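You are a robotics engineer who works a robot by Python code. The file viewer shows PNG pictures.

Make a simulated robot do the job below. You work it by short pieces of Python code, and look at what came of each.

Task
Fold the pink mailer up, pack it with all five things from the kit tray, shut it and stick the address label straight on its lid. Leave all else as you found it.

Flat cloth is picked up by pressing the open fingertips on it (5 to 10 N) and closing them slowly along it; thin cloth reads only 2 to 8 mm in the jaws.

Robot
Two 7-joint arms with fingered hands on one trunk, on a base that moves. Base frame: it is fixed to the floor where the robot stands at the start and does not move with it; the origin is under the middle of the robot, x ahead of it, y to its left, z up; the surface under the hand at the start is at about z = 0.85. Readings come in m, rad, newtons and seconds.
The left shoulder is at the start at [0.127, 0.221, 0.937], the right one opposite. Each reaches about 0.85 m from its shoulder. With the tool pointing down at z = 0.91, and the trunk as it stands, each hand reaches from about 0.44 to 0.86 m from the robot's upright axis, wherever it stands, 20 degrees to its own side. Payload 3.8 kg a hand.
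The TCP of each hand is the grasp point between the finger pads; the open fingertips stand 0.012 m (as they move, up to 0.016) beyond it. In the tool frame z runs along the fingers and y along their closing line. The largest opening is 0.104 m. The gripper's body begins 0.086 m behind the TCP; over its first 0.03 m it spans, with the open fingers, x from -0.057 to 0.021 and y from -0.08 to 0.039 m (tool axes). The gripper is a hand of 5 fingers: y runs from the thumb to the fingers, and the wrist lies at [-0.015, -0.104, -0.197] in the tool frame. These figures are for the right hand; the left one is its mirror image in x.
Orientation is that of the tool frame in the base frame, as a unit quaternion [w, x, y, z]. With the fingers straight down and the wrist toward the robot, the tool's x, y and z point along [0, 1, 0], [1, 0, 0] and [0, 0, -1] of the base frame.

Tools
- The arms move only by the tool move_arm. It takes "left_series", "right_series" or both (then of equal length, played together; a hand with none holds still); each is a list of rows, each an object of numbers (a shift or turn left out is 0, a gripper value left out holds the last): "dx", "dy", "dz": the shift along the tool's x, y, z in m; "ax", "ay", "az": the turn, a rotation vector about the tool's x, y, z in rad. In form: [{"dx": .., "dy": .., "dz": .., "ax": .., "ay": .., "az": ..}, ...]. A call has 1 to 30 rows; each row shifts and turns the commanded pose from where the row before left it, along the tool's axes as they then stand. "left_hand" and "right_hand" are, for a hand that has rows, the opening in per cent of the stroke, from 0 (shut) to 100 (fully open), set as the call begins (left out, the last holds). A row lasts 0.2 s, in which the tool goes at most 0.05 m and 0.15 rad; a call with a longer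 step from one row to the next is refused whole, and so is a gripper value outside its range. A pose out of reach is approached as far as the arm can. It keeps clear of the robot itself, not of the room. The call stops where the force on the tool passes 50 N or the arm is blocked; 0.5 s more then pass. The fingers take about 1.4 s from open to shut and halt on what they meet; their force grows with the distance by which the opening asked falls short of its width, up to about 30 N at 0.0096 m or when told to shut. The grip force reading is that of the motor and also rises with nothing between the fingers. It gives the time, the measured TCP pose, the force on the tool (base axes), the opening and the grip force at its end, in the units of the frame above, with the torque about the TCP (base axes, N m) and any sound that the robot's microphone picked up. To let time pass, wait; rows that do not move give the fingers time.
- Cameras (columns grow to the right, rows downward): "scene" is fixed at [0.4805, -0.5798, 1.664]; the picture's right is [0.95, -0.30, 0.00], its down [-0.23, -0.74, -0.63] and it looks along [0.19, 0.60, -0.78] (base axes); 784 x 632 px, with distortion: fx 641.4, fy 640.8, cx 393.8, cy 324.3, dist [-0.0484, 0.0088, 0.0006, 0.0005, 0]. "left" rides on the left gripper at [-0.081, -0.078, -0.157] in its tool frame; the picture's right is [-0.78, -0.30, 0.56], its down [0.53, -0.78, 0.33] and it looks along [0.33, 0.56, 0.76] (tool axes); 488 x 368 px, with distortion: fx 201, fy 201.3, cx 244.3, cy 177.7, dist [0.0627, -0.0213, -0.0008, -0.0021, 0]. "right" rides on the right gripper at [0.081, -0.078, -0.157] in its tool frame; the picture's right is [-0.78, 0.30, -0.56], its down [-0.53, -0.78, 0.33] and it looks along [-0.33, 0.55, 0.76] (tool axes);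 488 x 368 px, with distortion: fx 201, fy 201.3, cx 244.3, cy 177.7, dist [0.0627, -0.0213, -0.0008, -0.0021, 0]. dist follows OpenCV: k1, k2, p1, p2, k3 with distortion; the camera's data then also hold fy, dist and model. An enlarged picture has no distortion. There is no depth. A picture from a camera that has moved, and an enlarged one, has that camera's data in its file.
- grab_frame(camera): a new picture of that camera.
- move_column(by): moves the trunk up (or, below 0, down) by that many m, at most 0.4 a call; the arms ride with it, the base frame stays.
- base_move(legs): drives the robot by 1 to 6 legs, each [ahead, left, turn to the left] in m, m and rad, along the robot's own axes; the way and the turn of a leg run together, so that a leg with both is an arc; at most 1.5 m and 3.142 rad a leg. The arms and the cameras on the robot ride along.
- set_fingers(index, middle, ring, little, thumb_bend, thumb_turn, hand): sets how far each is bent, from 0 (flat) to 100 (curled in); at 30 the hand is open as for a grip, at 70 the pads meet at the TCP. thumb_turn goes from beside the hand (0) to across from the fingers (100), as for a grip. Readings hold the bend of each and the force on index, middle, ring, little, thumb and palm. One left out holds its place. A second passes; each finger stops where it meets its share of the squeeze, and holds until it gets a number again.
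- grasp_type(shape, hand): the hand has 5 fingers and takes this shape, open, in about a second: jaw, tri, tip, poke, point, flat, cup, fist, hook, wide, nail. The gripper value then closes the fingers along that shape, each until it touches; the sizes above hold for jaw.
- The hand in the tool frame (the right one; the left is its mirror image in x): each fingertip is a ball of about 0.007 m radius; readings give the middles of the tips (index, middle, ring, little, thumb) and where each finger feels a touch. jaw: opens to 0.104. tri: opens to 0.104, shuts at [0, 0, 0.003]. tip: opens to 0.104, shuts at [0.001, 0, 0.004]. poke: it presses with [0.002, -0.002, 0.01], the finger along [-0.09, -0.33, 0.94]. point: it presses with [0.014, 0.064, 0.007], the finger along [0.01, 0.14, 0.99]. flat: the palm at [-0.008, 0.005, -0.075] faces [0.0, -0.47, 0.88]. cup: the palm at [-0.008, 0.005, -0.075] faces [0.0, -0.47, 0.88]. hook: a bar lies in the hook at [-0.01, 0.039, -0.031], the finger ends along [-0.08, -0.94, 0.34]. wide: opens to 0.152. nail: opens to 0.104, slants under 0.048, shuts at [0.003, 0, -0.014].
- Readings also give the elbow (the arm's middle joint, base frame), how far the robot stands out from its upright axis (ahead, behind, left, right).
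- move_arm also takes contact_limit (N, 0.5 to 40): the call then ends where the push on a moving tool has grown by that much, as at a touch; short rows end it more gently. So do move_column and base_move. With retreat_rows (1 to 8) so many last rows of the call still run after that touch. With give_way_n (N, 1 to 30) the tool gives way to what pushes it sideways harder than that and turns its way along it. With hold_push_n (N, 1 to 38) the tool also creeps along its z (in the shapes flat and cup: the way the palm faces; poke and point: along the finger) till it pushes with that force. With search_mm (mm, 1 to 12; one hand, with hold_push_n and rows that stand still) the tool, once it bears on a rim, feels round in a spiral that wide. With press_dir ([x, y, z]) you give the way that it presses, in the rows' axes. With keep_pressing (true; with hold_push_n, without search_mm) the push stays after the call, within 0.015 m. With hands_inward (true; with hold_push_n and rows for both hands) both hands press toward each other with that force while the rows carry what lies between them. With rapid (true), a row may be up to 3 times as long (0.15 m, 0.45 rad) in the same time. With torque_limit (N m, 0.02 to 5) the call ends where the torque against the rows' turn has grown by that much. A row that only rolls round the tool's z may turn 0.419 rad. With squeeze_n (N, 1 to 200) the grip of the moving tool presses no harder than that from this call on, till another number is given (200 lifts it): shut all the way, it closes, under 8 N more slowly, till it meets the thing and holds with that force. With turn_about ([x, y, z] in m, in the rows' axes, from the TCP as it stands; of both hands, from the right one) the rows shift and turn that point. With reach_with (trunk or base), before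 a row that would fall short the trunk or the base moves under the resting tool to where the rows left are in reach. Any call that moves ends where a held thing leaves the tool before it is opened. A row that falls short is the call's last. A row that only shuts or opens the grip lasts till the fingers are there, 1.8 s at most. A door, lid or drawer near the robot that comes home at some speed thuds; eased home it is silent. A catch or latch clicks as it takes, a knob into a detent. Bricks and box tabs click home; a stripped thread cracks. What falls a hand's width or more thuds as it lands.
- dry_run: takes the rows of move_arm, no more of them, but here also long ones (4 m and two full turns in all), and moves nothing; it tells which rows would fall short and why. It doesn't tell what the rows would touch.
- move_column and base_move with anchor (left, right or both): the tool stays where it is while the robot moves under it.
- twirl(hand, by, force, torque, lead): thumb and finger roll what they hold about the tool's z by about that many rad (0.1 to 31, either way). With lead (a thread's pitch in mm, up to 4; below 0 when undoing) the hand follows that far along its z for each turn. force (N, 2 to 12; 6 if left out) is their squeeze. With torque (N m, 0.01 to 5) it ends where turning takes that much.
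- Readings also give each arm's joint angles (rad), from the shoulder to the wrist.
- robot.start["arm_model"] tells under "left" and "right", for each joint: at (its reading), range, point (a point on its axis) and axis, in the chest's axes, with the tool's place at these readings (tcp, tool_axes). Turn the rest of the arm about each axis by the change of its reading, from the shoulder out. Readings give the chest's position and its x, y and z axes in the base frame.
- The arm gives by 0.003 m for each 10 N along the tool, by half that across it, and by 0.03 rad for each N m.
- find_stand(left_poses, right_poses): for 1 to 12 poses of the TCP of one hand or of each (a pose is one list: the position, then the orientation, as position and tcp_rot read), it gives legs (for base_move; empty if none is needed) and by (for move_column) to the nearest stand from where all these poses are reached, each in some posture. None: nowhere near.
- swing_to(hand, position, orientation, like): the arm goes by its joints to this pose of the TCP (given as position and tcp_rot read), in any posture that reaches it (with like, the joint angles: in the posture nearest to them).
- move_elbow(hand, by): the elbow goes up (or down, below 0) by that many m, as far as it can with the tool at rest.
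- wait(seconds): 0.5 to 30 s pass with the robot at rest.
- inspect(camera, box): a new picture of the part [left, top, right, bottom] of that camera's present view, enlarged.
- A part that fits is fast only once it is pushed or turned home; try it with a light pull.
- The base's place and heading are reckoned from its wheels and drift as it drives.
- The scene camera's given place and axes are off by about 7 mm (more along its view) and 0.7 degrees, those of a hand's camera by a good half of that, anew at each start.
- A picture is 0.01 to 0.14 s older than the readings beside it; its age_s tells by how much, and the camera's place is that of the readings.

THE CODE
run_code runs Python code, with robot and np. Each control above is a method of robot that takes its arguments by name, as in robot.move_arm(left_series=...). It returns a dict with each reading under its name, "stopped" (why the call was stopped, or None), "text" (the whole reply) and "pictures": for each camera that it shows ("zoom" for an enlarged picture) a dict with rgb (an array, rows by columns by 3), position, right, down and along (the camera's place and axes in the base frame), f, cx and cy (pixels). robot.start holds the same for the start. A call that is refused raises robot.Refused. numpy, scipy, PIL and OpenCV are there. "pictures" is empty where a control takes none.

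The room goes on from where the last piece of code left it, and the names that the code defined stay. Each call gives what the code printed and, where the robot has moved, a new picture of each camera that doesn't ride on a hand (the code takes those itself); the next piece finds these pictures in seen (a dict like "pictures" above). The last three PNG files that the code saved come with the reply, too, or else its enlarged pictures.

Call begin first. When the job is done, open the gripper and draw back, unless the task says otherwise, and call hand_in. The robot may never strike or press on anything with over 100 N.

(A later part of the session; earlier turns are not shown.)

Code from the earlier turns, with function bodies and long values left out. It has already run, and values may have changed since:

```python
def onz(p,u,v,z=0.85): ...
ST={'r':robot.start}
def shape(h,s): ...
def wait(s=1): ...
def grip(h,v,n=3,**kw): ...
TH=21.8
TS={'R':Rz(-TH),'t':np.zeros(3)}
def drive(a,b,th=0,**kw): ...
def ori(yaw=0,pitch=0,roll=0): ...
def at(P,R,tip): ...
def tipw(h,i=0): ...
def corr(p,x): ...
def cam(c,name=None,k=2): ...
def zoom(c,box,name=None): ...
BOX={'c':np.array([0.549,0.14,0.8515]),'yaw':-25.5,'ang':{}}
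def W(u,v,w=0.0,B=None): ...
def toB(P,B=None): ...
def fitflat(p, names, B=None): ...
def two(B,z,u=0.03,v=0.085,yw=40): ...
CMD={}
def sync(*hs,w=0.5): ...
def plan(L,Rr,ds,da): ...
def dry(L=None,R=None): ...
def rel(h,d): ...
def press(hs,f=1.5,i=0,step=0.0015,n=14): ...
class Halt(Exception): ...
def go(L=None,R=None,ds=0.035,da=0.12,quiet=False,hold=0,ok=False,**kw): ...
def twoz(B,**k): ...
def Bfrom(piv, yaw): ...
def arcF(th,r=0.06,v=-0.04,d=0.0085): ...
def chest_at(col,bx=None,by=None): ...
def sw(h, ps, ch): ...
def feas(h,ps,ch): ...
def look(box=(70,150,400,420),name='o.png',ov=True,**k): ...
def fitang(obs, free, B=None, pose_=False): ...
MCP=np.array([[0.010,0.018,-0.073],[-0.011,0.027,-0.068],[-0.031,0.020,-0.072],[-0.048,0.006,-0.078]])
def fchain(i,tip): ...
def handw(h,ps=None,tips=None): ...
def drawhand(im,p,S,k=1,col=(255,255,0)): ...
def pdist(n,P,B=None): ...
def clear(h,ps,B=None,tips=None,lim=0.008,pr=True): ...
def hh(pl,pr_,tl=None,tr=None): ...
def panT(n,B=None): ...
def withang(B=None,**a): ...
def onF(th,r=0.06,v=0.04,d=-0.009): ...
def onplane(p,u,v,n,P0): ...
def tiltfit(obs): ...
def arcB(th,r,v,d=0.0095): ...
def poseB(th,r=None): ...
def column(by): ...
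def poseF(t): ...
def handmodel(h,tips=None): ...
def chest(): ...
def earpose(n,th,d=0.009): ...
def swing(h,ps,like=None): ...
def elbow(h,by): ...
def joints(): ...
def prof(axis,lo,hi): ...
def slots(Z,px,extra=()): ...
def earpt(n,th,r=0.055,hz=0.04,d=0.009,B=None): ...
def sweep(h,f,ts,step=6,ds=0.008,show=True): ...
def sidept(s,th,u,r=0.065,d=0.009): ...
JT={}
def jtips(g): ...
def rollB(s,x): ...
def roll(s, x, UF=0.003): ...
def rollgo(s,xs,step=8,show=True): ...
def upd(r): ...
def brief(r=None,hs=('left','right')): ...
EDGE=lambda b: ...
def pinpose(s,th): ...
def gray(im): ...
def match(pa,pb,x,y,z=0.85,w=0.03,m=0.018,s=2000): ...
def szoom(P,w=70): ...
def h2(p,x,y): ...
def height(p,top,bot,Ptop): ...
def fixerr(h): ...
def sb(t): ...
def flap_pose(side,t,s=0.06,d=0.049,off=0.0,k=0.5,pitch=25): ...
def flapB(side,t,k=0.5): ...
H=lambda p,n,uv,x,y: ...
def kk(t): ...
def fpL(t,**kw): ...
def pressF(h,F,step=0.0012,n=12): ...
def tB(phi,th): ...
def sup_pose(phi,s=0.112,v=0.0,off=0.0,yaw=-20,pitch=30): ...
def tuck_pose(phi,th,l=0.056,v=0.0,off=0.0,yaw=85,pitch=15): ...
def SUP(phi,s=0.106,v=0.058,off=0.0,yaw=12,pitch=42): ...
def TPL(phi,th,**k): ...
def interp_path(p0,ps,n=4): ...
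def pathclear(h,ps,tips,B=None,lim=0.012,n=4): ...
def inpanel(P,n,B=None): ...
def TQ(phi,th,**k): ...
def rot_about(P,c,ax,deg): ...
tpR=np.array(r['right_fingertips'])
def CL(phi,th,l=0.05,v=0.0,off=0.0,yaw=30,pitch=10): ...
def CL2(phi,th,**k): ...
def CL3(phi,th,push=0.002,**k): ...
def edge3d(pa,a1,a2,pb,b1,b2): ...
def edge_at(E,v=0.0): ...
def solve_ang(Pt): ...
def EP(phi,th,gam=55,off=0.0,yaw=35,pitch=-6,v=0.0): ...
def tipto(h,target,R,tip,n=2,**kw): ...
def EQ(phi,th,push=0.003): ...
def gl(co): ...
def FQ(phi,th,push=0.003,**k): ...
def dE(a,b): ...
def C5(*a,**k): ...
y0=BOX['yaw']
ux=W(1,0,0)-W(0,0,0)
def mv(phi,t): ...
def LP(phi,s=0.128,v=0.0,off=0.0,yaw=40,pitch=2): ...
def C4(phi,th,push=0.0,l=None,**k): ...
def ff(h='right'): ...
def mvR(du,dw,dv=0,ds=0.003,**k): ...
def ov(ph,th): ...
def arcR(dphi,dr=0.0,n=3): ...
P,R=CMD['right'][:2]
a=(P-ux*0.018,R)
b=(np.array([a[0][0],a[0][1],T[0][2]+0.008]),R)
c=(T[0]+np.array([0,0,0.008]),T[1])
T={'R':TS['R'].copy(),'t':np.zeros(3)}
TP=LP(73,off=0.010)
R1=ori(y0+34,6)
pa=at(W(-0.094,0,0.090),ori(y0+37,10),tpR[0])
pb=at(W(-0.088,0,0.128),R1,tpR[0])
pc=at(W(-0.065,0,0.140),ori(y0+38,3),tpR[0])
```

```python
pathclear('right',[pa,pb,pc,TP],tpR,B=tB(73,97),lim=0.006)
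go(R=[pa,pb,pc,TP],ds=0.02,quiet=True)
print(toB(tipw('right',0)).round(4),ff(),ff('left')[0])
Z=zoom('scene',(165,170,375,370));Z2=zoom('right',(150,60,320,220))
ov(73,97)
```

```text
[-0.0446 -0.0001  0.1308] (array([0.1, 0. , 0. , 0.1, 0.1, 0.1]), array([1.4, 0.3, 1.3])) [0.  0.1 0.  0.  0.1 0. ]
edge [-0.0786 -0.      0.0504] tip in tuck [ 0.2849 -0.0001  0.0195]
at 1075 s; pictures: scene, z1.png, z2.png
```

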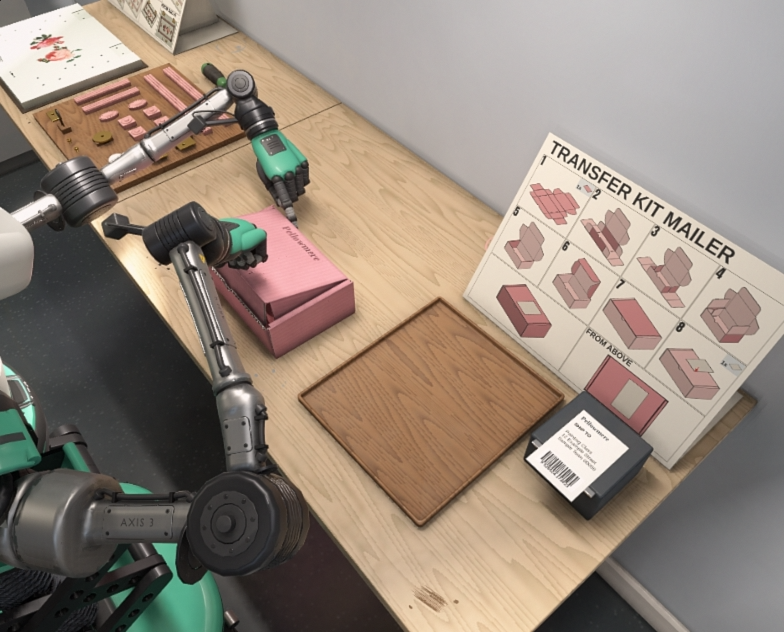

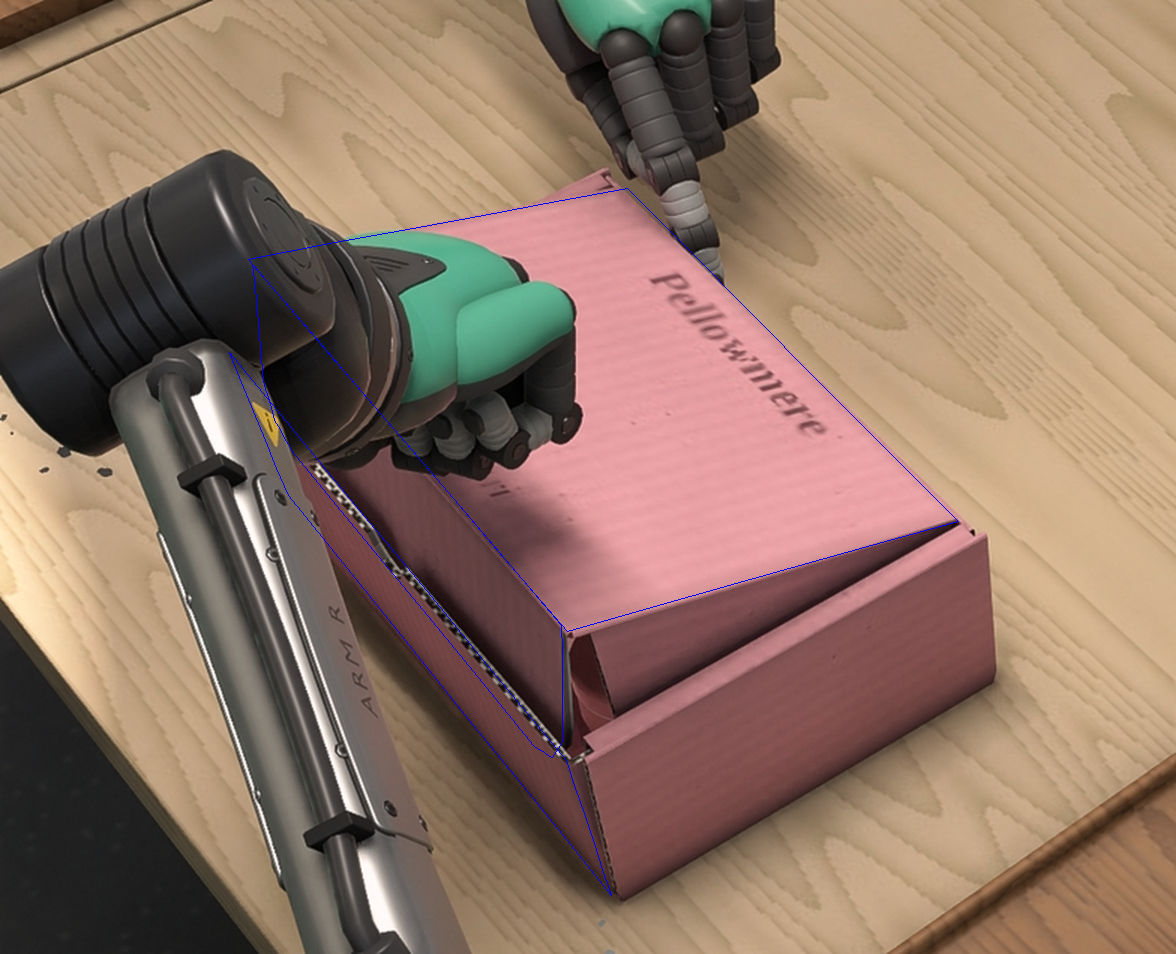

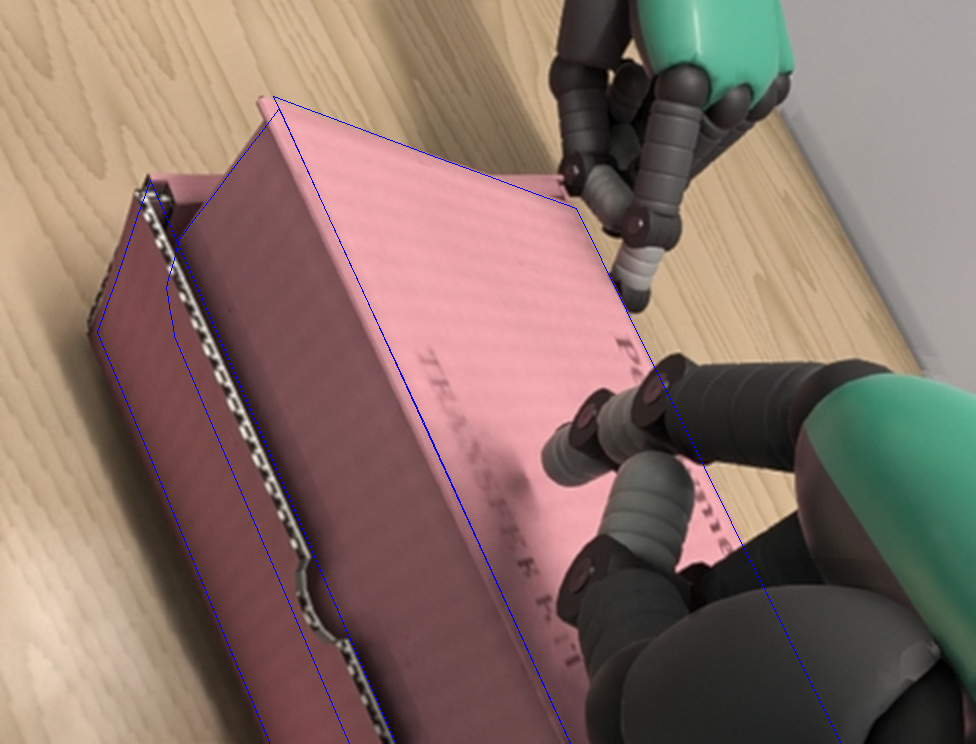

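```python
for ph in (73,77,81,84,86.5):
    go(R=LP(ph,s=0.132),ds=0.005,quiet=True,hold=2)
    print(ph,toB(tipw('right',0)).round(4),ff())
    if ff()[0][0]>7: break
Z=zoom('scene',(165,170,375,370));Z2=zoom('right',(150,60,320,220))
ov(ph,92)
```

```text
73 [-0.0488 -0.0022  0.1249] (array([0. , 0.1, 0. , 0. , 0. , 0. ]), array([-0.2,  0.1,  0.3]))
77 [-0.0503  0.0015  0.1155] (array([1.6, 0.1, 0.1, 0. , 0.1, 0. ]), array([ 0.4, -0.3,  1.6]))
81 [-0.0537  0.0009  0.1078] (array([1.5, 0. , 0. , 0.1, 0. , 0.1]), array([ 0.5, -0.4,  1.6]))
84 [-0.0536  0.002   0.101 ] (array([1.3, 0.1, 0. , 0.1, 0.1, 0. ]), array([0.4, 0.3, 1.6]))
86.5 [-0.0547  0.0002  0.096 ] (array([1.3, 0.1, 0. , 0.1, 0. , 0. ]), array([0.4, 0.3, 1.8]))
edge [-0.0747  0.      0.0148] tip in tuck [0.2883 0.0002 0.0179]
at 1080 s; pictures: scene, z1.png, z2.png
```

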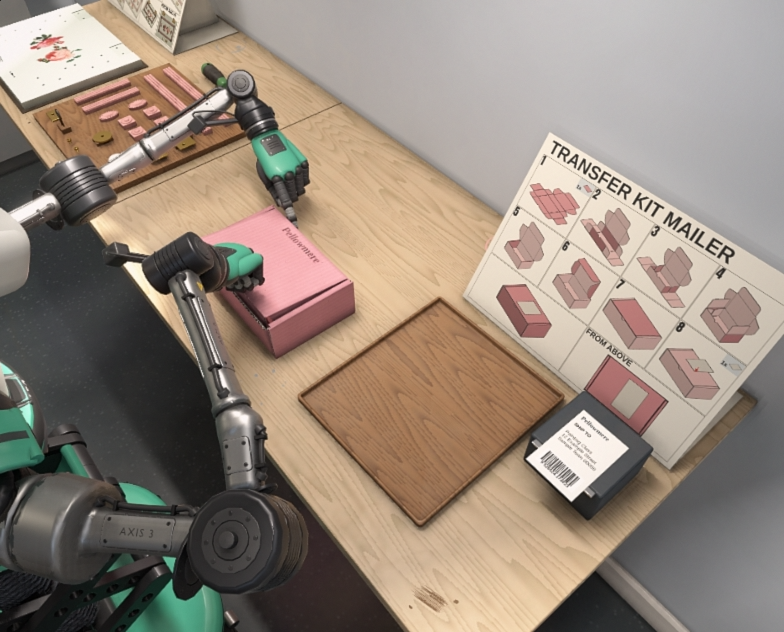

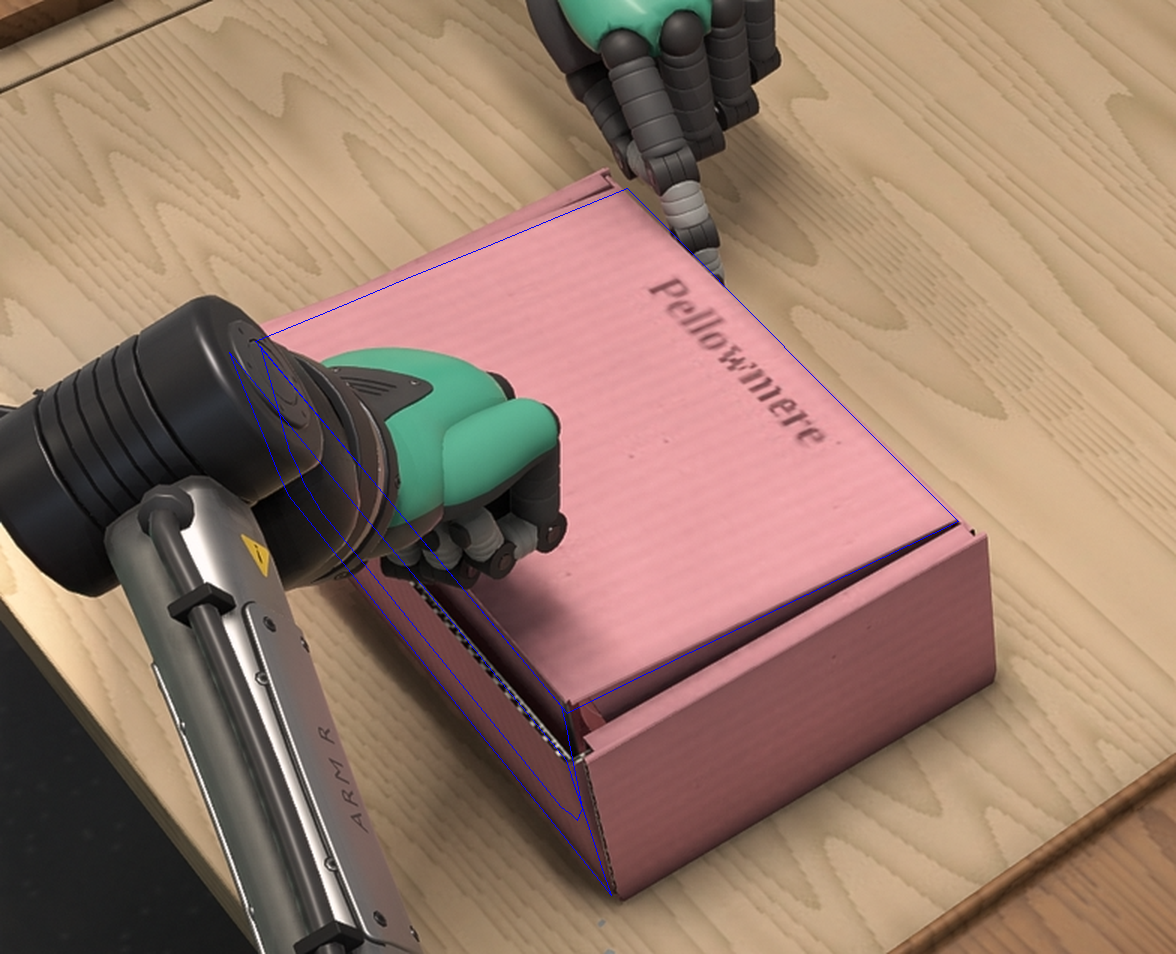

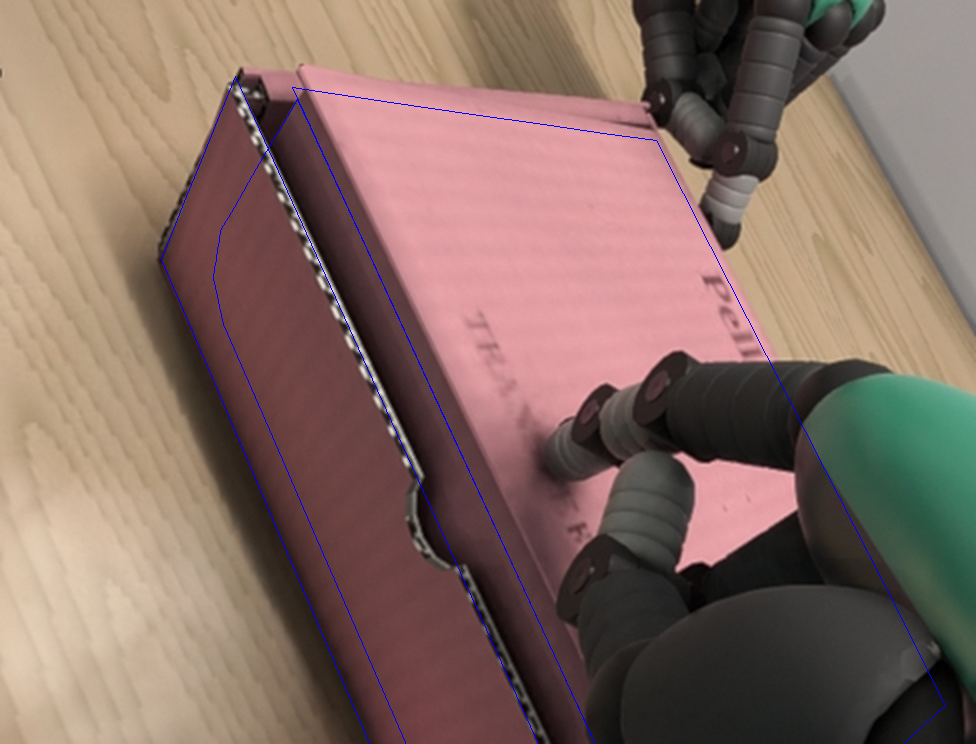

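```python
for k in range(12):
    mvR(0,-0.002)
    if ff()[0][0]>6 or toB(tipw('right',0))[2]<0.079: break
Z=zoom('scene',(165,170,375,370));Z2=zoom('right',(150,60,320,220))
ov(90,90)
```

```text
[-0.054   0.0002  0.0944] (array([1.1, 0. , 0. , 0. , 0.1, 0. ]), array([-0.1,  0.6,  1.2])) [0.1 0.  0.  0.1 0.  0. ]
[-0.0544  0.0001  0.0944] (array([1.1, 0. , 0. , 0. , 0. , 0.1]), array([-0.1,  0.2,  0.9])) [0.1 0.  0.1 0.1 0.  0.1]
[-0.0546  0.0007  0.0905] (array([1. , 0. , 0.1, 0. , 0. , 0. ]), array([ 0.1, -0.2,  1.2])) [0.1 0.  0.  0.  0.  0. ]
[-0.0544 -0.0002  0.0891] (array([1.1, 0. , 0.1, 0. , 0. , 0. ]), array([0.1, 0.1, 1. ])) [0. 0. 0. 0. 0. 0.]
[-0.0552  0.001   0.0836] (array([1. , 0. , 0.1, 0.1, 0.2, 0. ]), array([-0.3,  0.1,  0.6])) [0.  0.  0.  0.  0.1 0. ]
[-0.0551  0.0012  0.0831] (array([1., 0., 0., 0., 0., 0.]), array([0.6, 0.5, 1. ])) [0.1 0.  0.2 0.  0.  0. ]
[-0.0565  0.0004  0.0806] (array([0.9, 0.1, 0. , 0. , 0.1, 0. ]), array([0. , 0.5, 0.5])) [0.  0.1 0.  0.  0.  0. ]
[-0.0553  0.0004  0.0784] (array([1.7, 0. , 0.1, 0. , 0. , 0. ]), array([0.2, 0.1, 1.6])) [0.1 0.1 0.  0.  0.  0. ]
edge [-0.0732 -0.      0.0056] tip in tuck [0.2972 0.0004 0.0179]
at 1086 s; pictures: scene, z1.png, z2.png
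```

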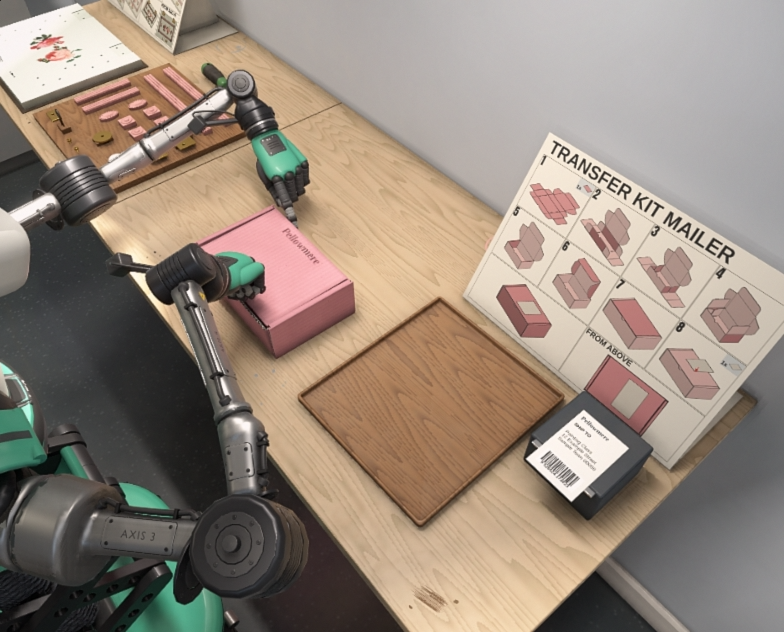

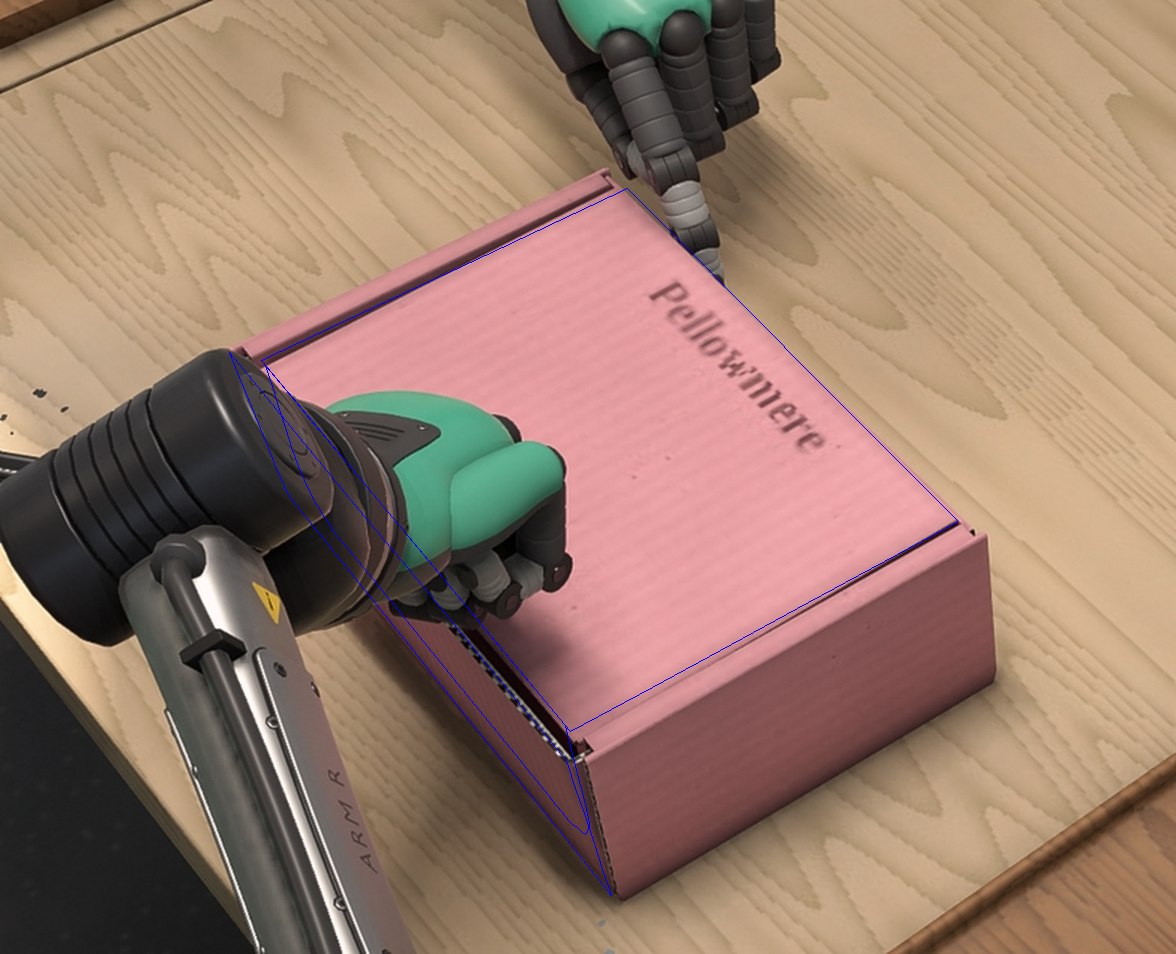

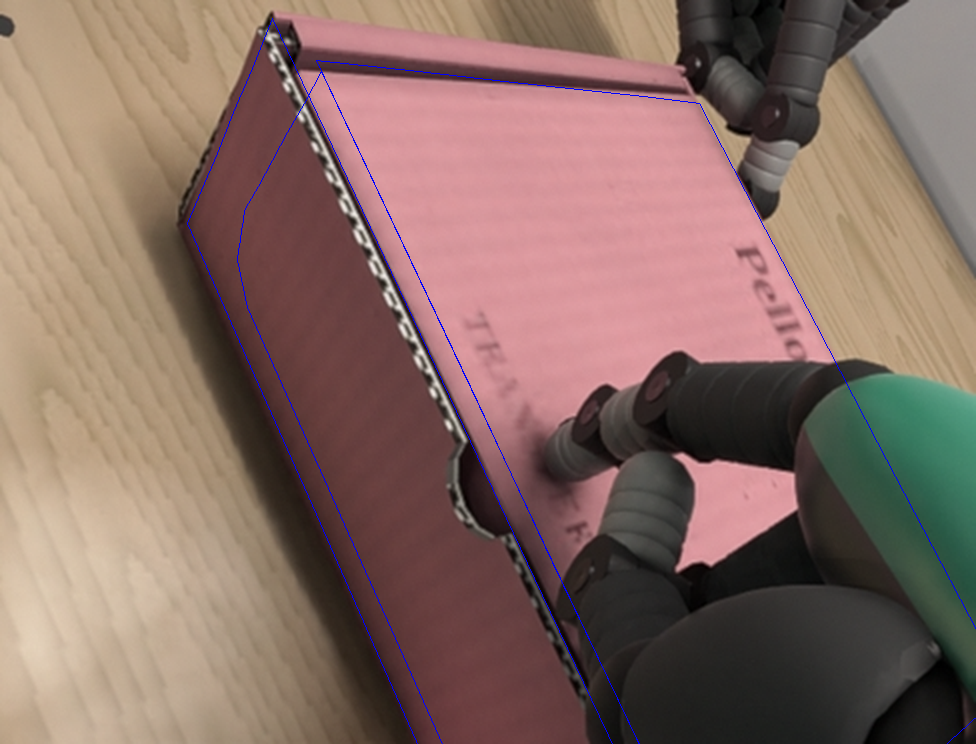

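```python
for k in range(4):
    mvR(0,-0.001)
    if ff()[0][0]>4.5: break
wait(1.0)
mvR(0,0.012,ds=0.003)
mvR(0,0.02,ds=0.01)
Z=zoom('scene',(165,170,375,370));Z2=zoom('right',(150,60,320,220))
ov(90,90)
```

```text
[-0.0551  0.0005  0.078 ] (array([2.5, 0. , 0. , 0. , 0.1, 0. ]), array([ 0.2, -0.4,  2.5])) [0.1 0.1 0.1 0.  0.1 0. ]
[-0.0559  0.0007  0.0784] (array([3. , 0. , 0. , 0.1, 0.1, 0. ]), array([ 0.4, -0.6,  2.9])) [0.  0.1 0.1 0.1 0.1 0. ]
[-0.0558  0.0008  0.0783] (array([3.3, 0. , 0.1, 0. , 0. , 0. ]), array([ 0.4, -0.2,  3.5])) [0. 0. 0. 0. 0. 0.]
[-0.0557  0.0008  0.0779] (array([4.3, 0.1, 0. , 0. , 0. , 0. ]), array([-0.6, -1.2,  4.3])) [0.  0.  0.  0.  0.  0.1]
[-0.0559  0.0005  0.0863] (array([0. , 0. , 0.1, 0. , 0. , 0. ]), array([0.3, 0.3, 0.3])) [0.  0.  0.1 0.  0.  0.1]
[-0.0547  0.0007  0.1048] (array([0., 0., 0., 0., 0., 0.]), array([-0.2, -0.3,  0.2])) [0. 0. 0. 0. 0. 0.]
edge [-0.0732 -0.      0.0056] tip in tuck [0.2708 0.0007 0.0185]
at 1092 s; pictures: scene, z1.png, z2.png
```

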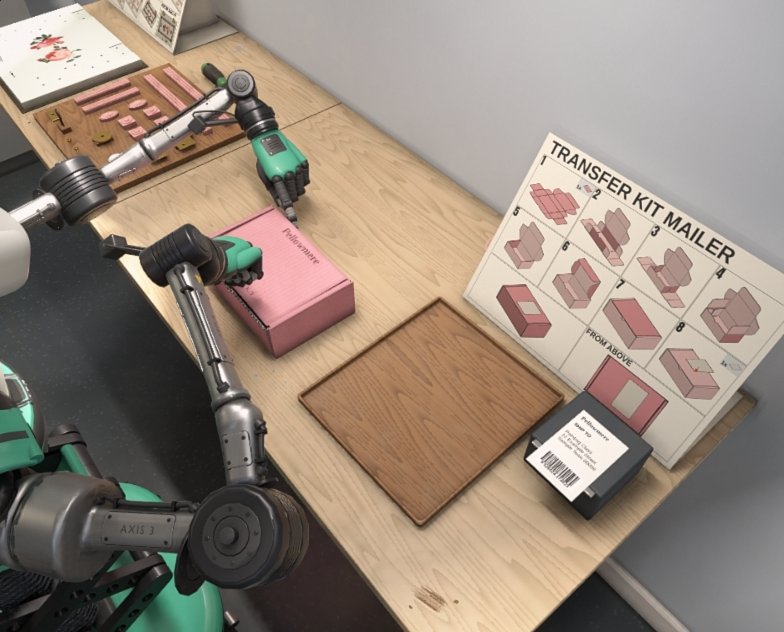

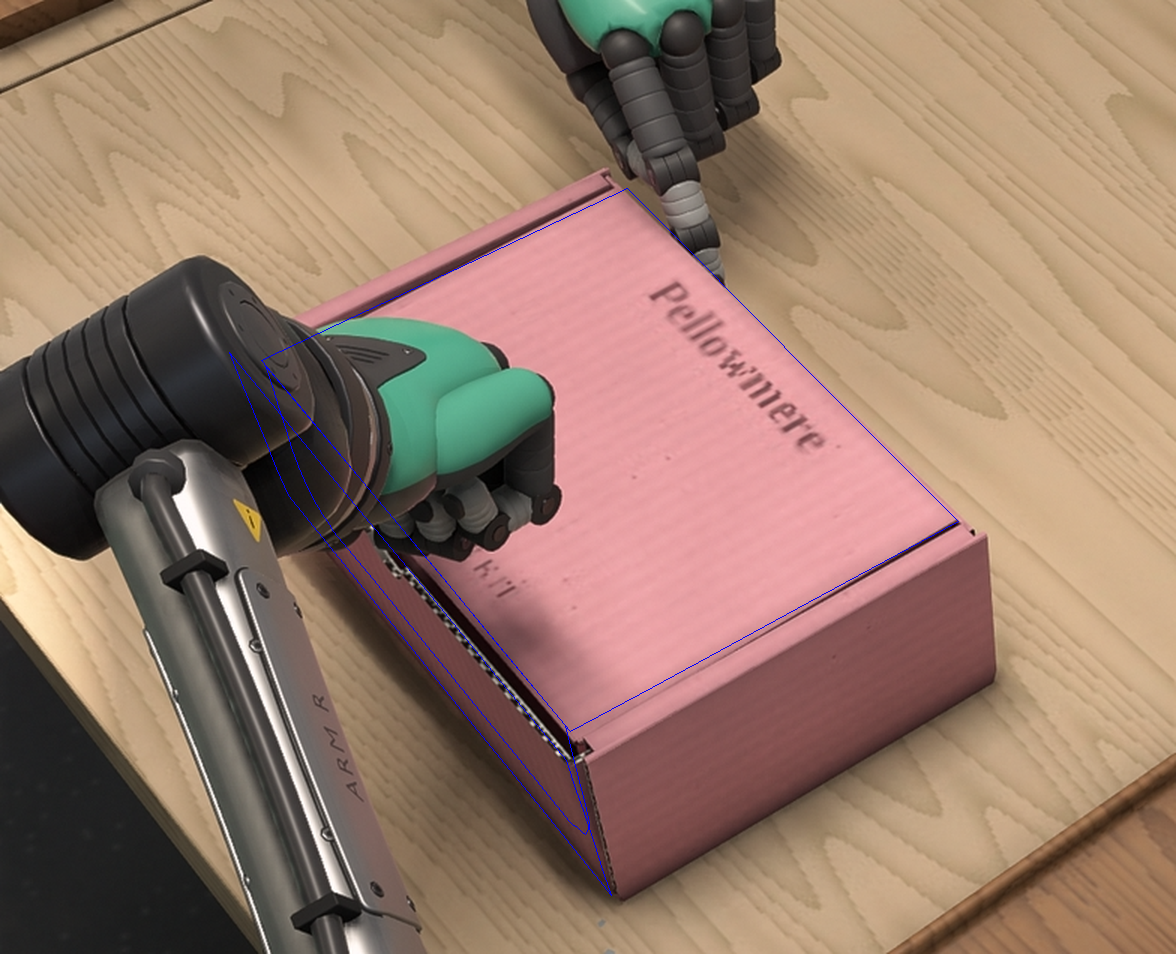

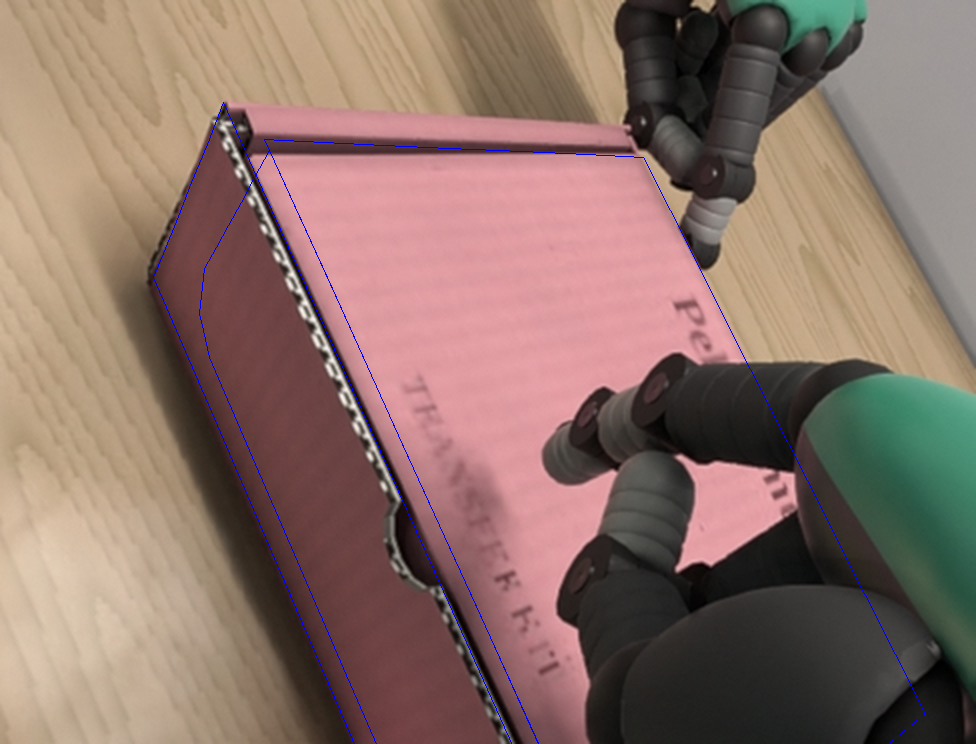

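```python
PL,RL=CMD['left'][:2]; P,R=CMD['right'][:2]
go(L=[(PL+ux*0.008,RL),(PL+ux*0.008+np.array([0,0,0.08]),RL),(PL+np.array([-0.03,0.06,0.14]),RL)],
   R=[(P+np.array([0,0,0.01]),R),(P+np.array([0.02,-0.03,0.05]),R),(P+np.array([0.04,-0.12,0.10]),R)])
wait(8)
BOX['ang'].update(lid=91.3,tuck=90)
look((165,170,375,370),'z1.png',only=['lid','F','SR'])
zoom('scene',(510,380,670,530),'z2.png')
zoom('scene',(470,130,784,470),'z3.png')
```

```text
[1093] left hand out of reach, approached as far as the arm can: row 4 (row 4: the arm is stretched; short by 0.005 m and 0.0 rad)
L tip [0.6302 0.0481 0.9828] err [ 38.4 -62.1 -60.7] 0.006 F [ 0.   0.3 -0.2] gap 0.0276 ff [0.1, 0.1, 0.0, 0.0, 0.0, 0.0]
R tip [ 0.5037 -0.045   1.0076] err [-21.   89.9 -47.3] 0.003 F [ 1.  -0.2  0.3] gap 0.0278 ff [0.0, 0.1, 0.0, 0.0, 0.0, 0.1]
Traceback (most recent call last):
  File "code234", line 2, in <module>
    go(L=[(PL+ux*0.008,RL),(PL+ux*0.008+np.array([0,0,0.08]),RL),(PL+np.array([-0.03,0.06,0.14]),RL)],
    ~~^^^^^^^^^^^^^^^^^^^^^^^^^^^^^^^^^^^^^^^^^^^^^^^^^^^^^^^^^^^^^^^^^^^^^^^^^^^^^^^^^^^^^^^^^^^^^^^^
  File "code24", line 14, in go
    if not ok: raise Halt(r['stopped'] or 'short')
               ^^^^^^^^^^^^^^^^^^^^^^^^^^^^^^^^^^^
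Halt: short
at 1094 s; pictures: scene
```

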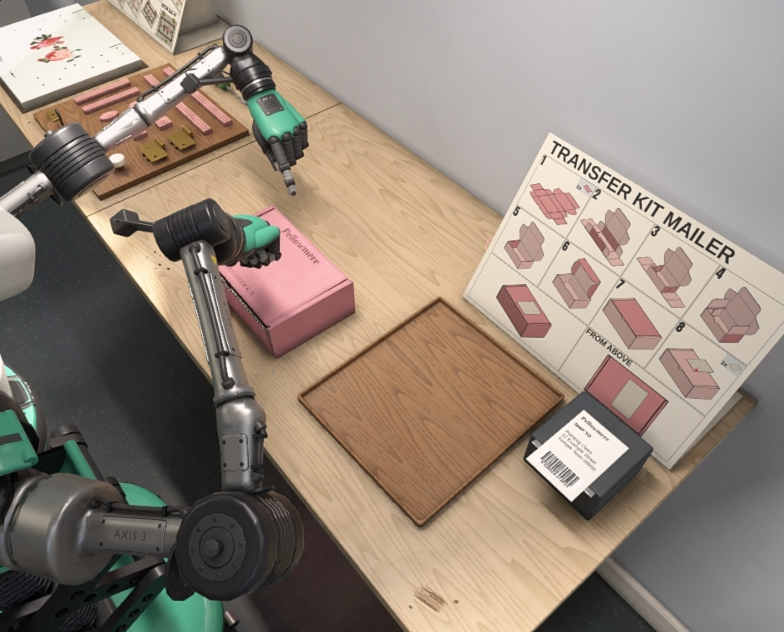

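```python
PL,RL=CMD['left'][:2]; P,R=CMD['right'][:2]
a=[(PL+np.array([-0.03,0.03,0.02]),RL),(PL+np.array([-0.10,0.13,0.04]),RL)]
b=[(P+np.array([0.02,-0.04,0.02]),R),(P+np.array([0.04,-0.14,0.04]),R)]
print(dry(a,b)['text'][:300])
go(L=a,R=b)
wait(8)
BOX['ang'].update(lid=91.3,tuck=90)
look((165,170,375,370),'z1.png',only=['lid','F','SR'])
zoom('scene',(510,380,670,530),'z2.png')
zoom('scene',(470,130,784,470),'z3.png')
```

```text
every row is in reach
left fingertips at the last pose, as now bent (base frame): [[0.426, 0.364, 1.022], [0.425, 0.447, 1.063], [0.438, 0.456, 1.067], [0.449, 0.46, 1.072], [0.419, 0.396, 1.05]]
right fingertips at the last pose, as now bent (base frame): [[0.574, 0.03, 1.047], [0.56, -0.045, 1.101], [0.57, -0.054, 1.106], [0.582, -0.061, 1.111], [0.563, 0.004, 1.08]]
every row is in reach
left fingertips at the last pose, as now bent (base frame): [[0.426, 0.364, 1.022], [0.425, 0.447, 1.063], [0.438, 0.456, 1.067], [0.449, 0.46, 1.072], [0.419, 0.396, 1.05]]
right fingertips at the last pose, as now bent (base frame): [[0.574, 0.03, 1.047], [0.56, -0.045, 1.101
L tip [0.5305 0.1805 1.0222] err [ 0.1  2.1 -0.7] 0.0 F [ 1.1 -0.1  0.2] gap 0.0276 ff [0.1, 0.0, 0.1, 0.0, 0.1, 0.1]
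R tip [ 0.5441 -0.1846  1.0469] err [ 0.6  0.1 -0.5] 0.0 F [0.2 1.1 0.6] gap 0.0278 ff [0.0, 0.0, 0.0, 0.0, 0.1, 0.1]
at 1104 s; pictures: scene, z1.png, z2.png, z3.png
```

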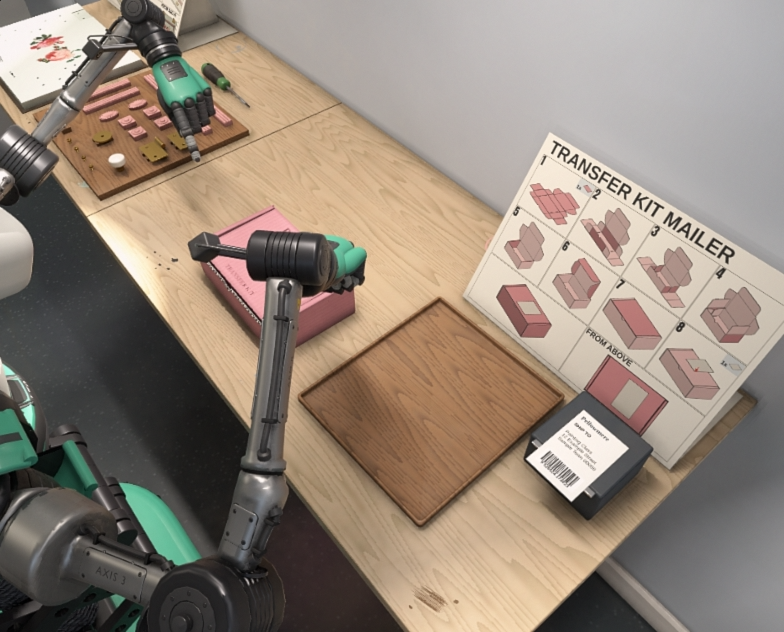

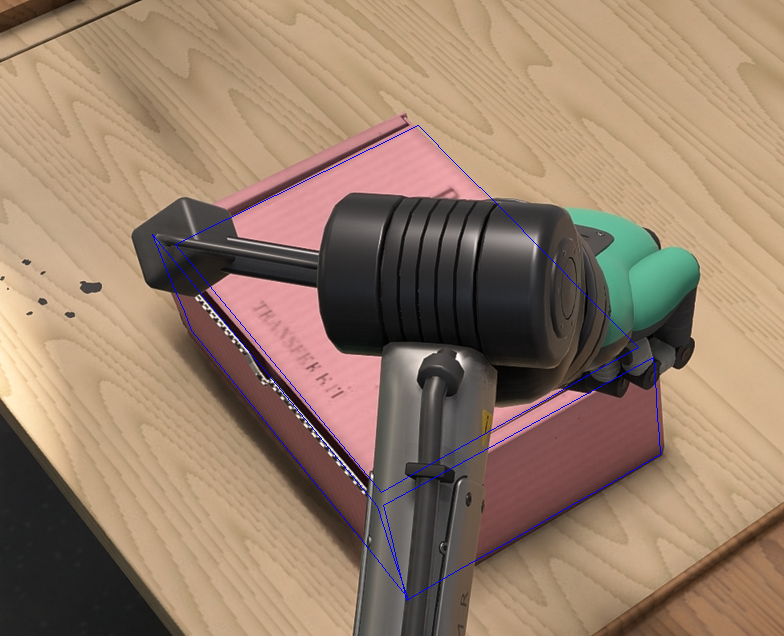

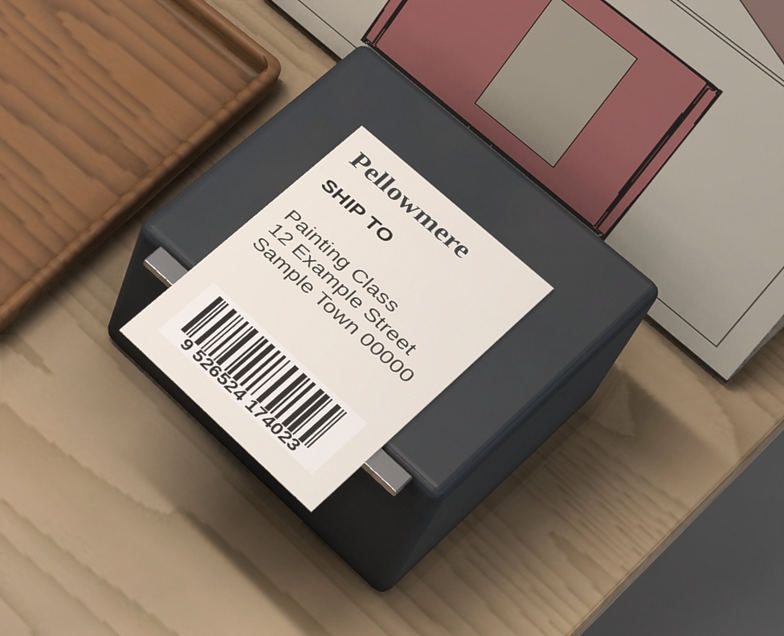

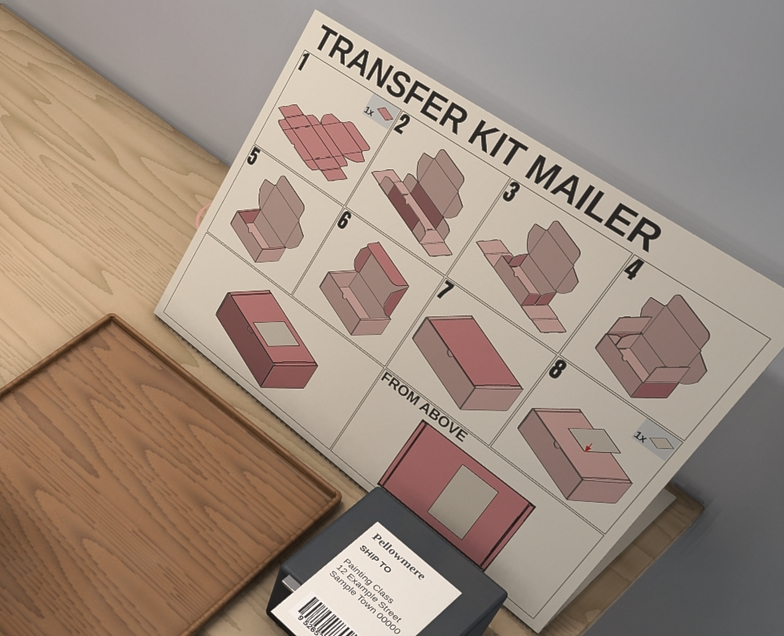

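```python
ZD=zoom('scene',(510,380,670,530))
pb_=onz(ZD,383,591,0.85); print('bottom FR',pb_, 'bottom FL',onz(ZD,108,335,0.85))
for z in (0.90,0.91,0.92,0.93,0.94): print(z,onz(ZD,437,500,z).round(4),[onz(ZD,*q,z)[:2].round(4) for q in [(120,330),(313,511),(553,288),(362,126)]])
zoom('scene',(520,220,580,280),'z3.png')
```

```text
bottom FR [ 0.6424 -0.6195  0.85  ] bottom FL [ 0.6393 -0.5027  0.85  ]
0.9 [ 0.6524 -0.6169  0.9   ] [array([ 0.6188, -0.5169]), array([ 0.6204, -0.5956]), array([ 0.7378, -0.5936]), array([ 0.7367, -0.5153])]
0.91 [ 0.647  -0.6182  0.91  ] [array([ 0.6138, -0.5195]), array([ 0.6154, -0.5972]), array([ 0.7312, -0.5952]), array([ 0.7302, -0.5179])]
0.92 [ 0.6415 -0.6195  0.92  ] [array([ 0.6088, -0.5221]), array([ 0.6103, -0.5988]), array([ 0.7247, -0.5968]), array([ 0.7237, -0.5205])]
0.93 [ 0.6361 -0.6207  0.93  ] [array([ 0.6038, -0.5247]), array([ 0.6053, -0.6003]), array([ 0.7181, -0.5984]), array([ 0.7171, -0.5231])]
0.94 [ 0.6307 -0.622   0.94  ] [array([ 0.5988, -0.5272]), array([ 0.6003, -0.6019]), array([ 0.7116, -0.5999]), array([ 0.7106, -0.5257])]
at 1104 s; pictures: z3.png
```

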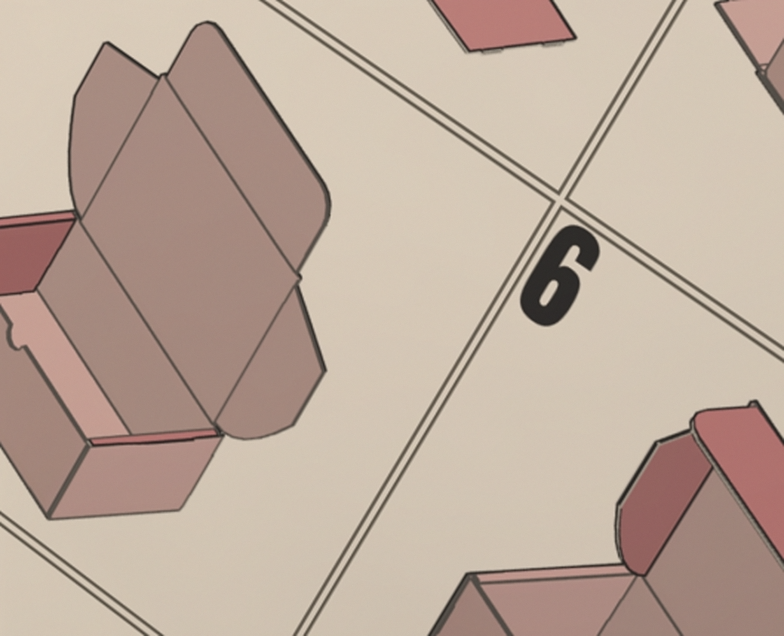

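```python
print({k:np.round(v,4).tolist() for k,v in JT.items()}); print(MCP)
zoom('scene',(470,215,530,275),'z3.png')
```

```text
{100: [[0.0065, 0.0588, 0.0032], [-0.0102, 0.059, 0.0039], [-0.0279, 0.0584, 0.0], [-0.0419, 0.0536, -0.0168], [0.0, -0.0595, 0.0023]], 80: [[0.006, 0.0489, 0.0038], [-0.011, 0.0496, 0.0051], [-0.028, 0.0494, -0.0003], [-0.0419, 0.0482, -0.0159], [0.0005, -0.0508, 0.0029]], 60: [[0.0067, 0.0387, 0.0038], [-0.0111, 0.0383, 0.0037], [-0.0277, 0.0393, 0.0001], [-0.043, 0.0414, -0.0116], [0.0, -0.0388, 0.0024]], 40: [[0.006, 0.0285, 0.0042], [-0.0109, 0.0283, 0.004], [-0.0269, 0.0292, 0.0013], [-0.0427, 0.0314, -0.0118], [0.0002, -0.0291, 0.0029]], 20: [[0.0056, 0.0179, 0.0042], [-0.0112, 0.0185, 0.0033], [-0.0268, 0.0179, 0.0016], [-0.0436, 0.0202, -0.0123], [-0.0002, -0.0189, 0.0032]], 8: [[0.0063, 0.0104, 0.0047], [-0.011, 0.0116, 0.0032], [-0.0276, 0.0122, -0.0004], [-0.043, 0.0144, -0.0116], [-0.0002, -0.0122, 0.0036]]}
[[ 0.01   0.018 -0.073]
 [-0.011  0.027 -0.068]
 [-0.031  0.02  -0.072]
 [-0.048  0.006 -0.078]]
at 1104 s; pictures: z3.png
```

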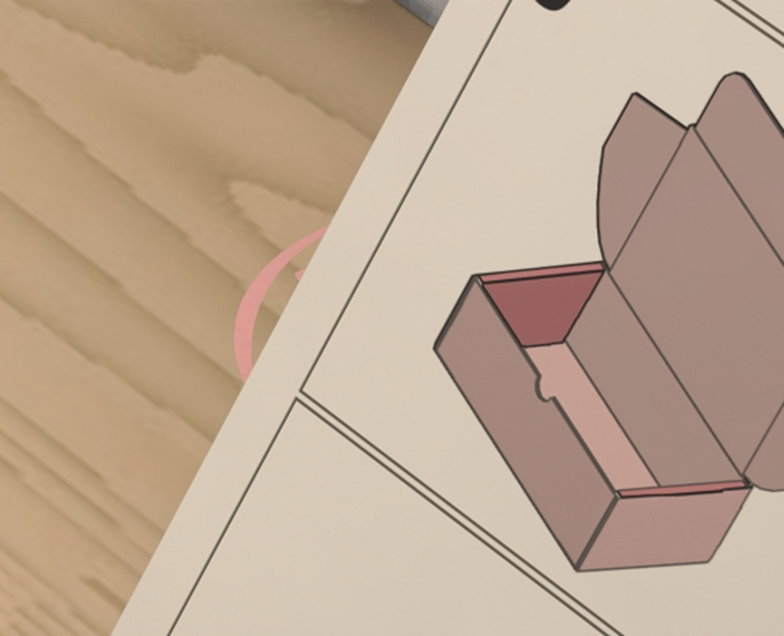

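```python
drive(-0.07,-0.21,0.83); sync('left','right'); brief(); print(chest()[0])
LABF=np.array([0.6095,-0.5605,0.92])
p1=(np.array([0.53,-0.45,1.05]),ori(15,35)); p2=(np.array([0.55,-0.56,0.99]),ori(0,60)); p3=(np.array([0.56,-0.56,0.925]),ori(0,60)); p4=(np.array([0.62,-0.56,0.92]),ori(0,60))
print(sw('right',[p1,p2,p3,p4],chest()))
dry(None,[p1,p2,p3,p4]);
```

```text
base [-0.0686 -0.208   1.3475] None
L tip [ 0.4885 -0.0112  1.0231] err [0. 0. 0.] 0.0 F [ 0.4 -0.8 -1.1] gap 0.0276 ff [0.0, 0.0, 0.1, 0.0, 0.0, 0.0]
R tip [ 0.5045 -0.3758  1.0467] err [0. 0. 0.] 0.0 F [-0.3 -0.2 -0.6] gap 0.0278 ff [0.0, 0.0, 0.1, 0.0, 0.0, 0.0]
[-0.0078 -0.2091  1.024 ]
[0.3485 0.3268 0.3446 0.3993]
every row is in reach
right fingertips at the last pose, as now bent (base frame): [[0.808, -0.266, 0.974], [0.739, -0.319, 0.942], [0.739, -0.335, 0.942], [0.739, -0.348, 0.944], [0.769, -0.285, 0.968]]
at 1107 s; pictures: scene
```

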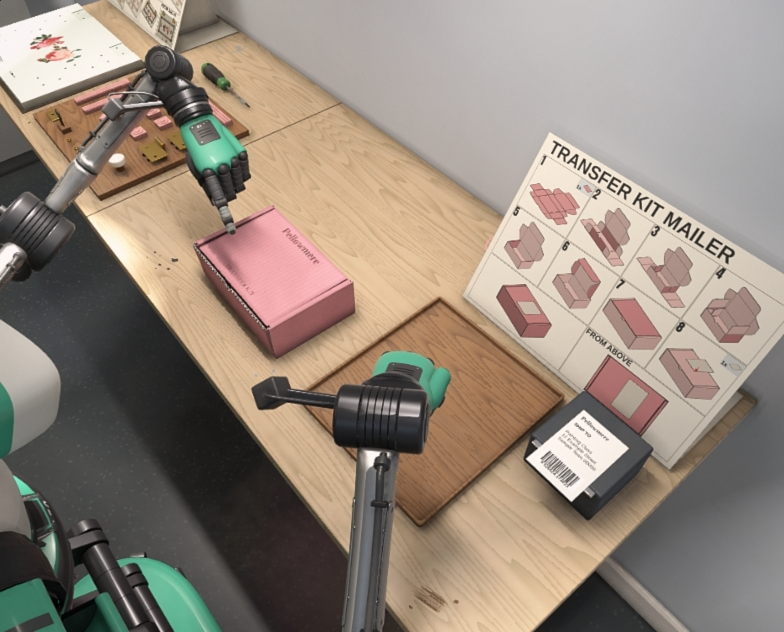

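```python
shape('right','tri'); grip('right',30,4)
go(R=[p1,(np.array([0.54,-0.56,1.0]),ori(0,55))]); print(joints())
print(np.round(ST['r']['right_fingertips'],4), ST['r']['right_bend'])
PA=cam('right','ra.png')
```

```text
R tip [ 0.5564 -0.5537  1.0136] err [-0.8 -1.6 -2.4] 0.008 F [-0.4  0.1 -0.2] gap 0.0291 ff [0.0, 0.0, 0.0, 0.1, 0.0, 0.0]
left [1.766, 0.73, -0.721, 1.075, 1.988, -1.92, -1.068] [0.252  0.1957 1.0093]
right [1.824, 1.735, -1.466, 2.26, 0.017, -0.545, 1.573] [ 0.0263 -0.7223  1.0185]
None
[[ 0.0078  0.023   0.0049]
 [-0.0088  0.023   0.0034]
 [-0.0246 -0.0071 -0.0552]
 [-0.0363 -0.0076 -0.0607]
 [-0.0002 -0.0239  0.0032]] [58.0, 58.0, 95.0, 96.0, 59.0, 100.0]
at 1113 s; pictures: scene, ra.png
```

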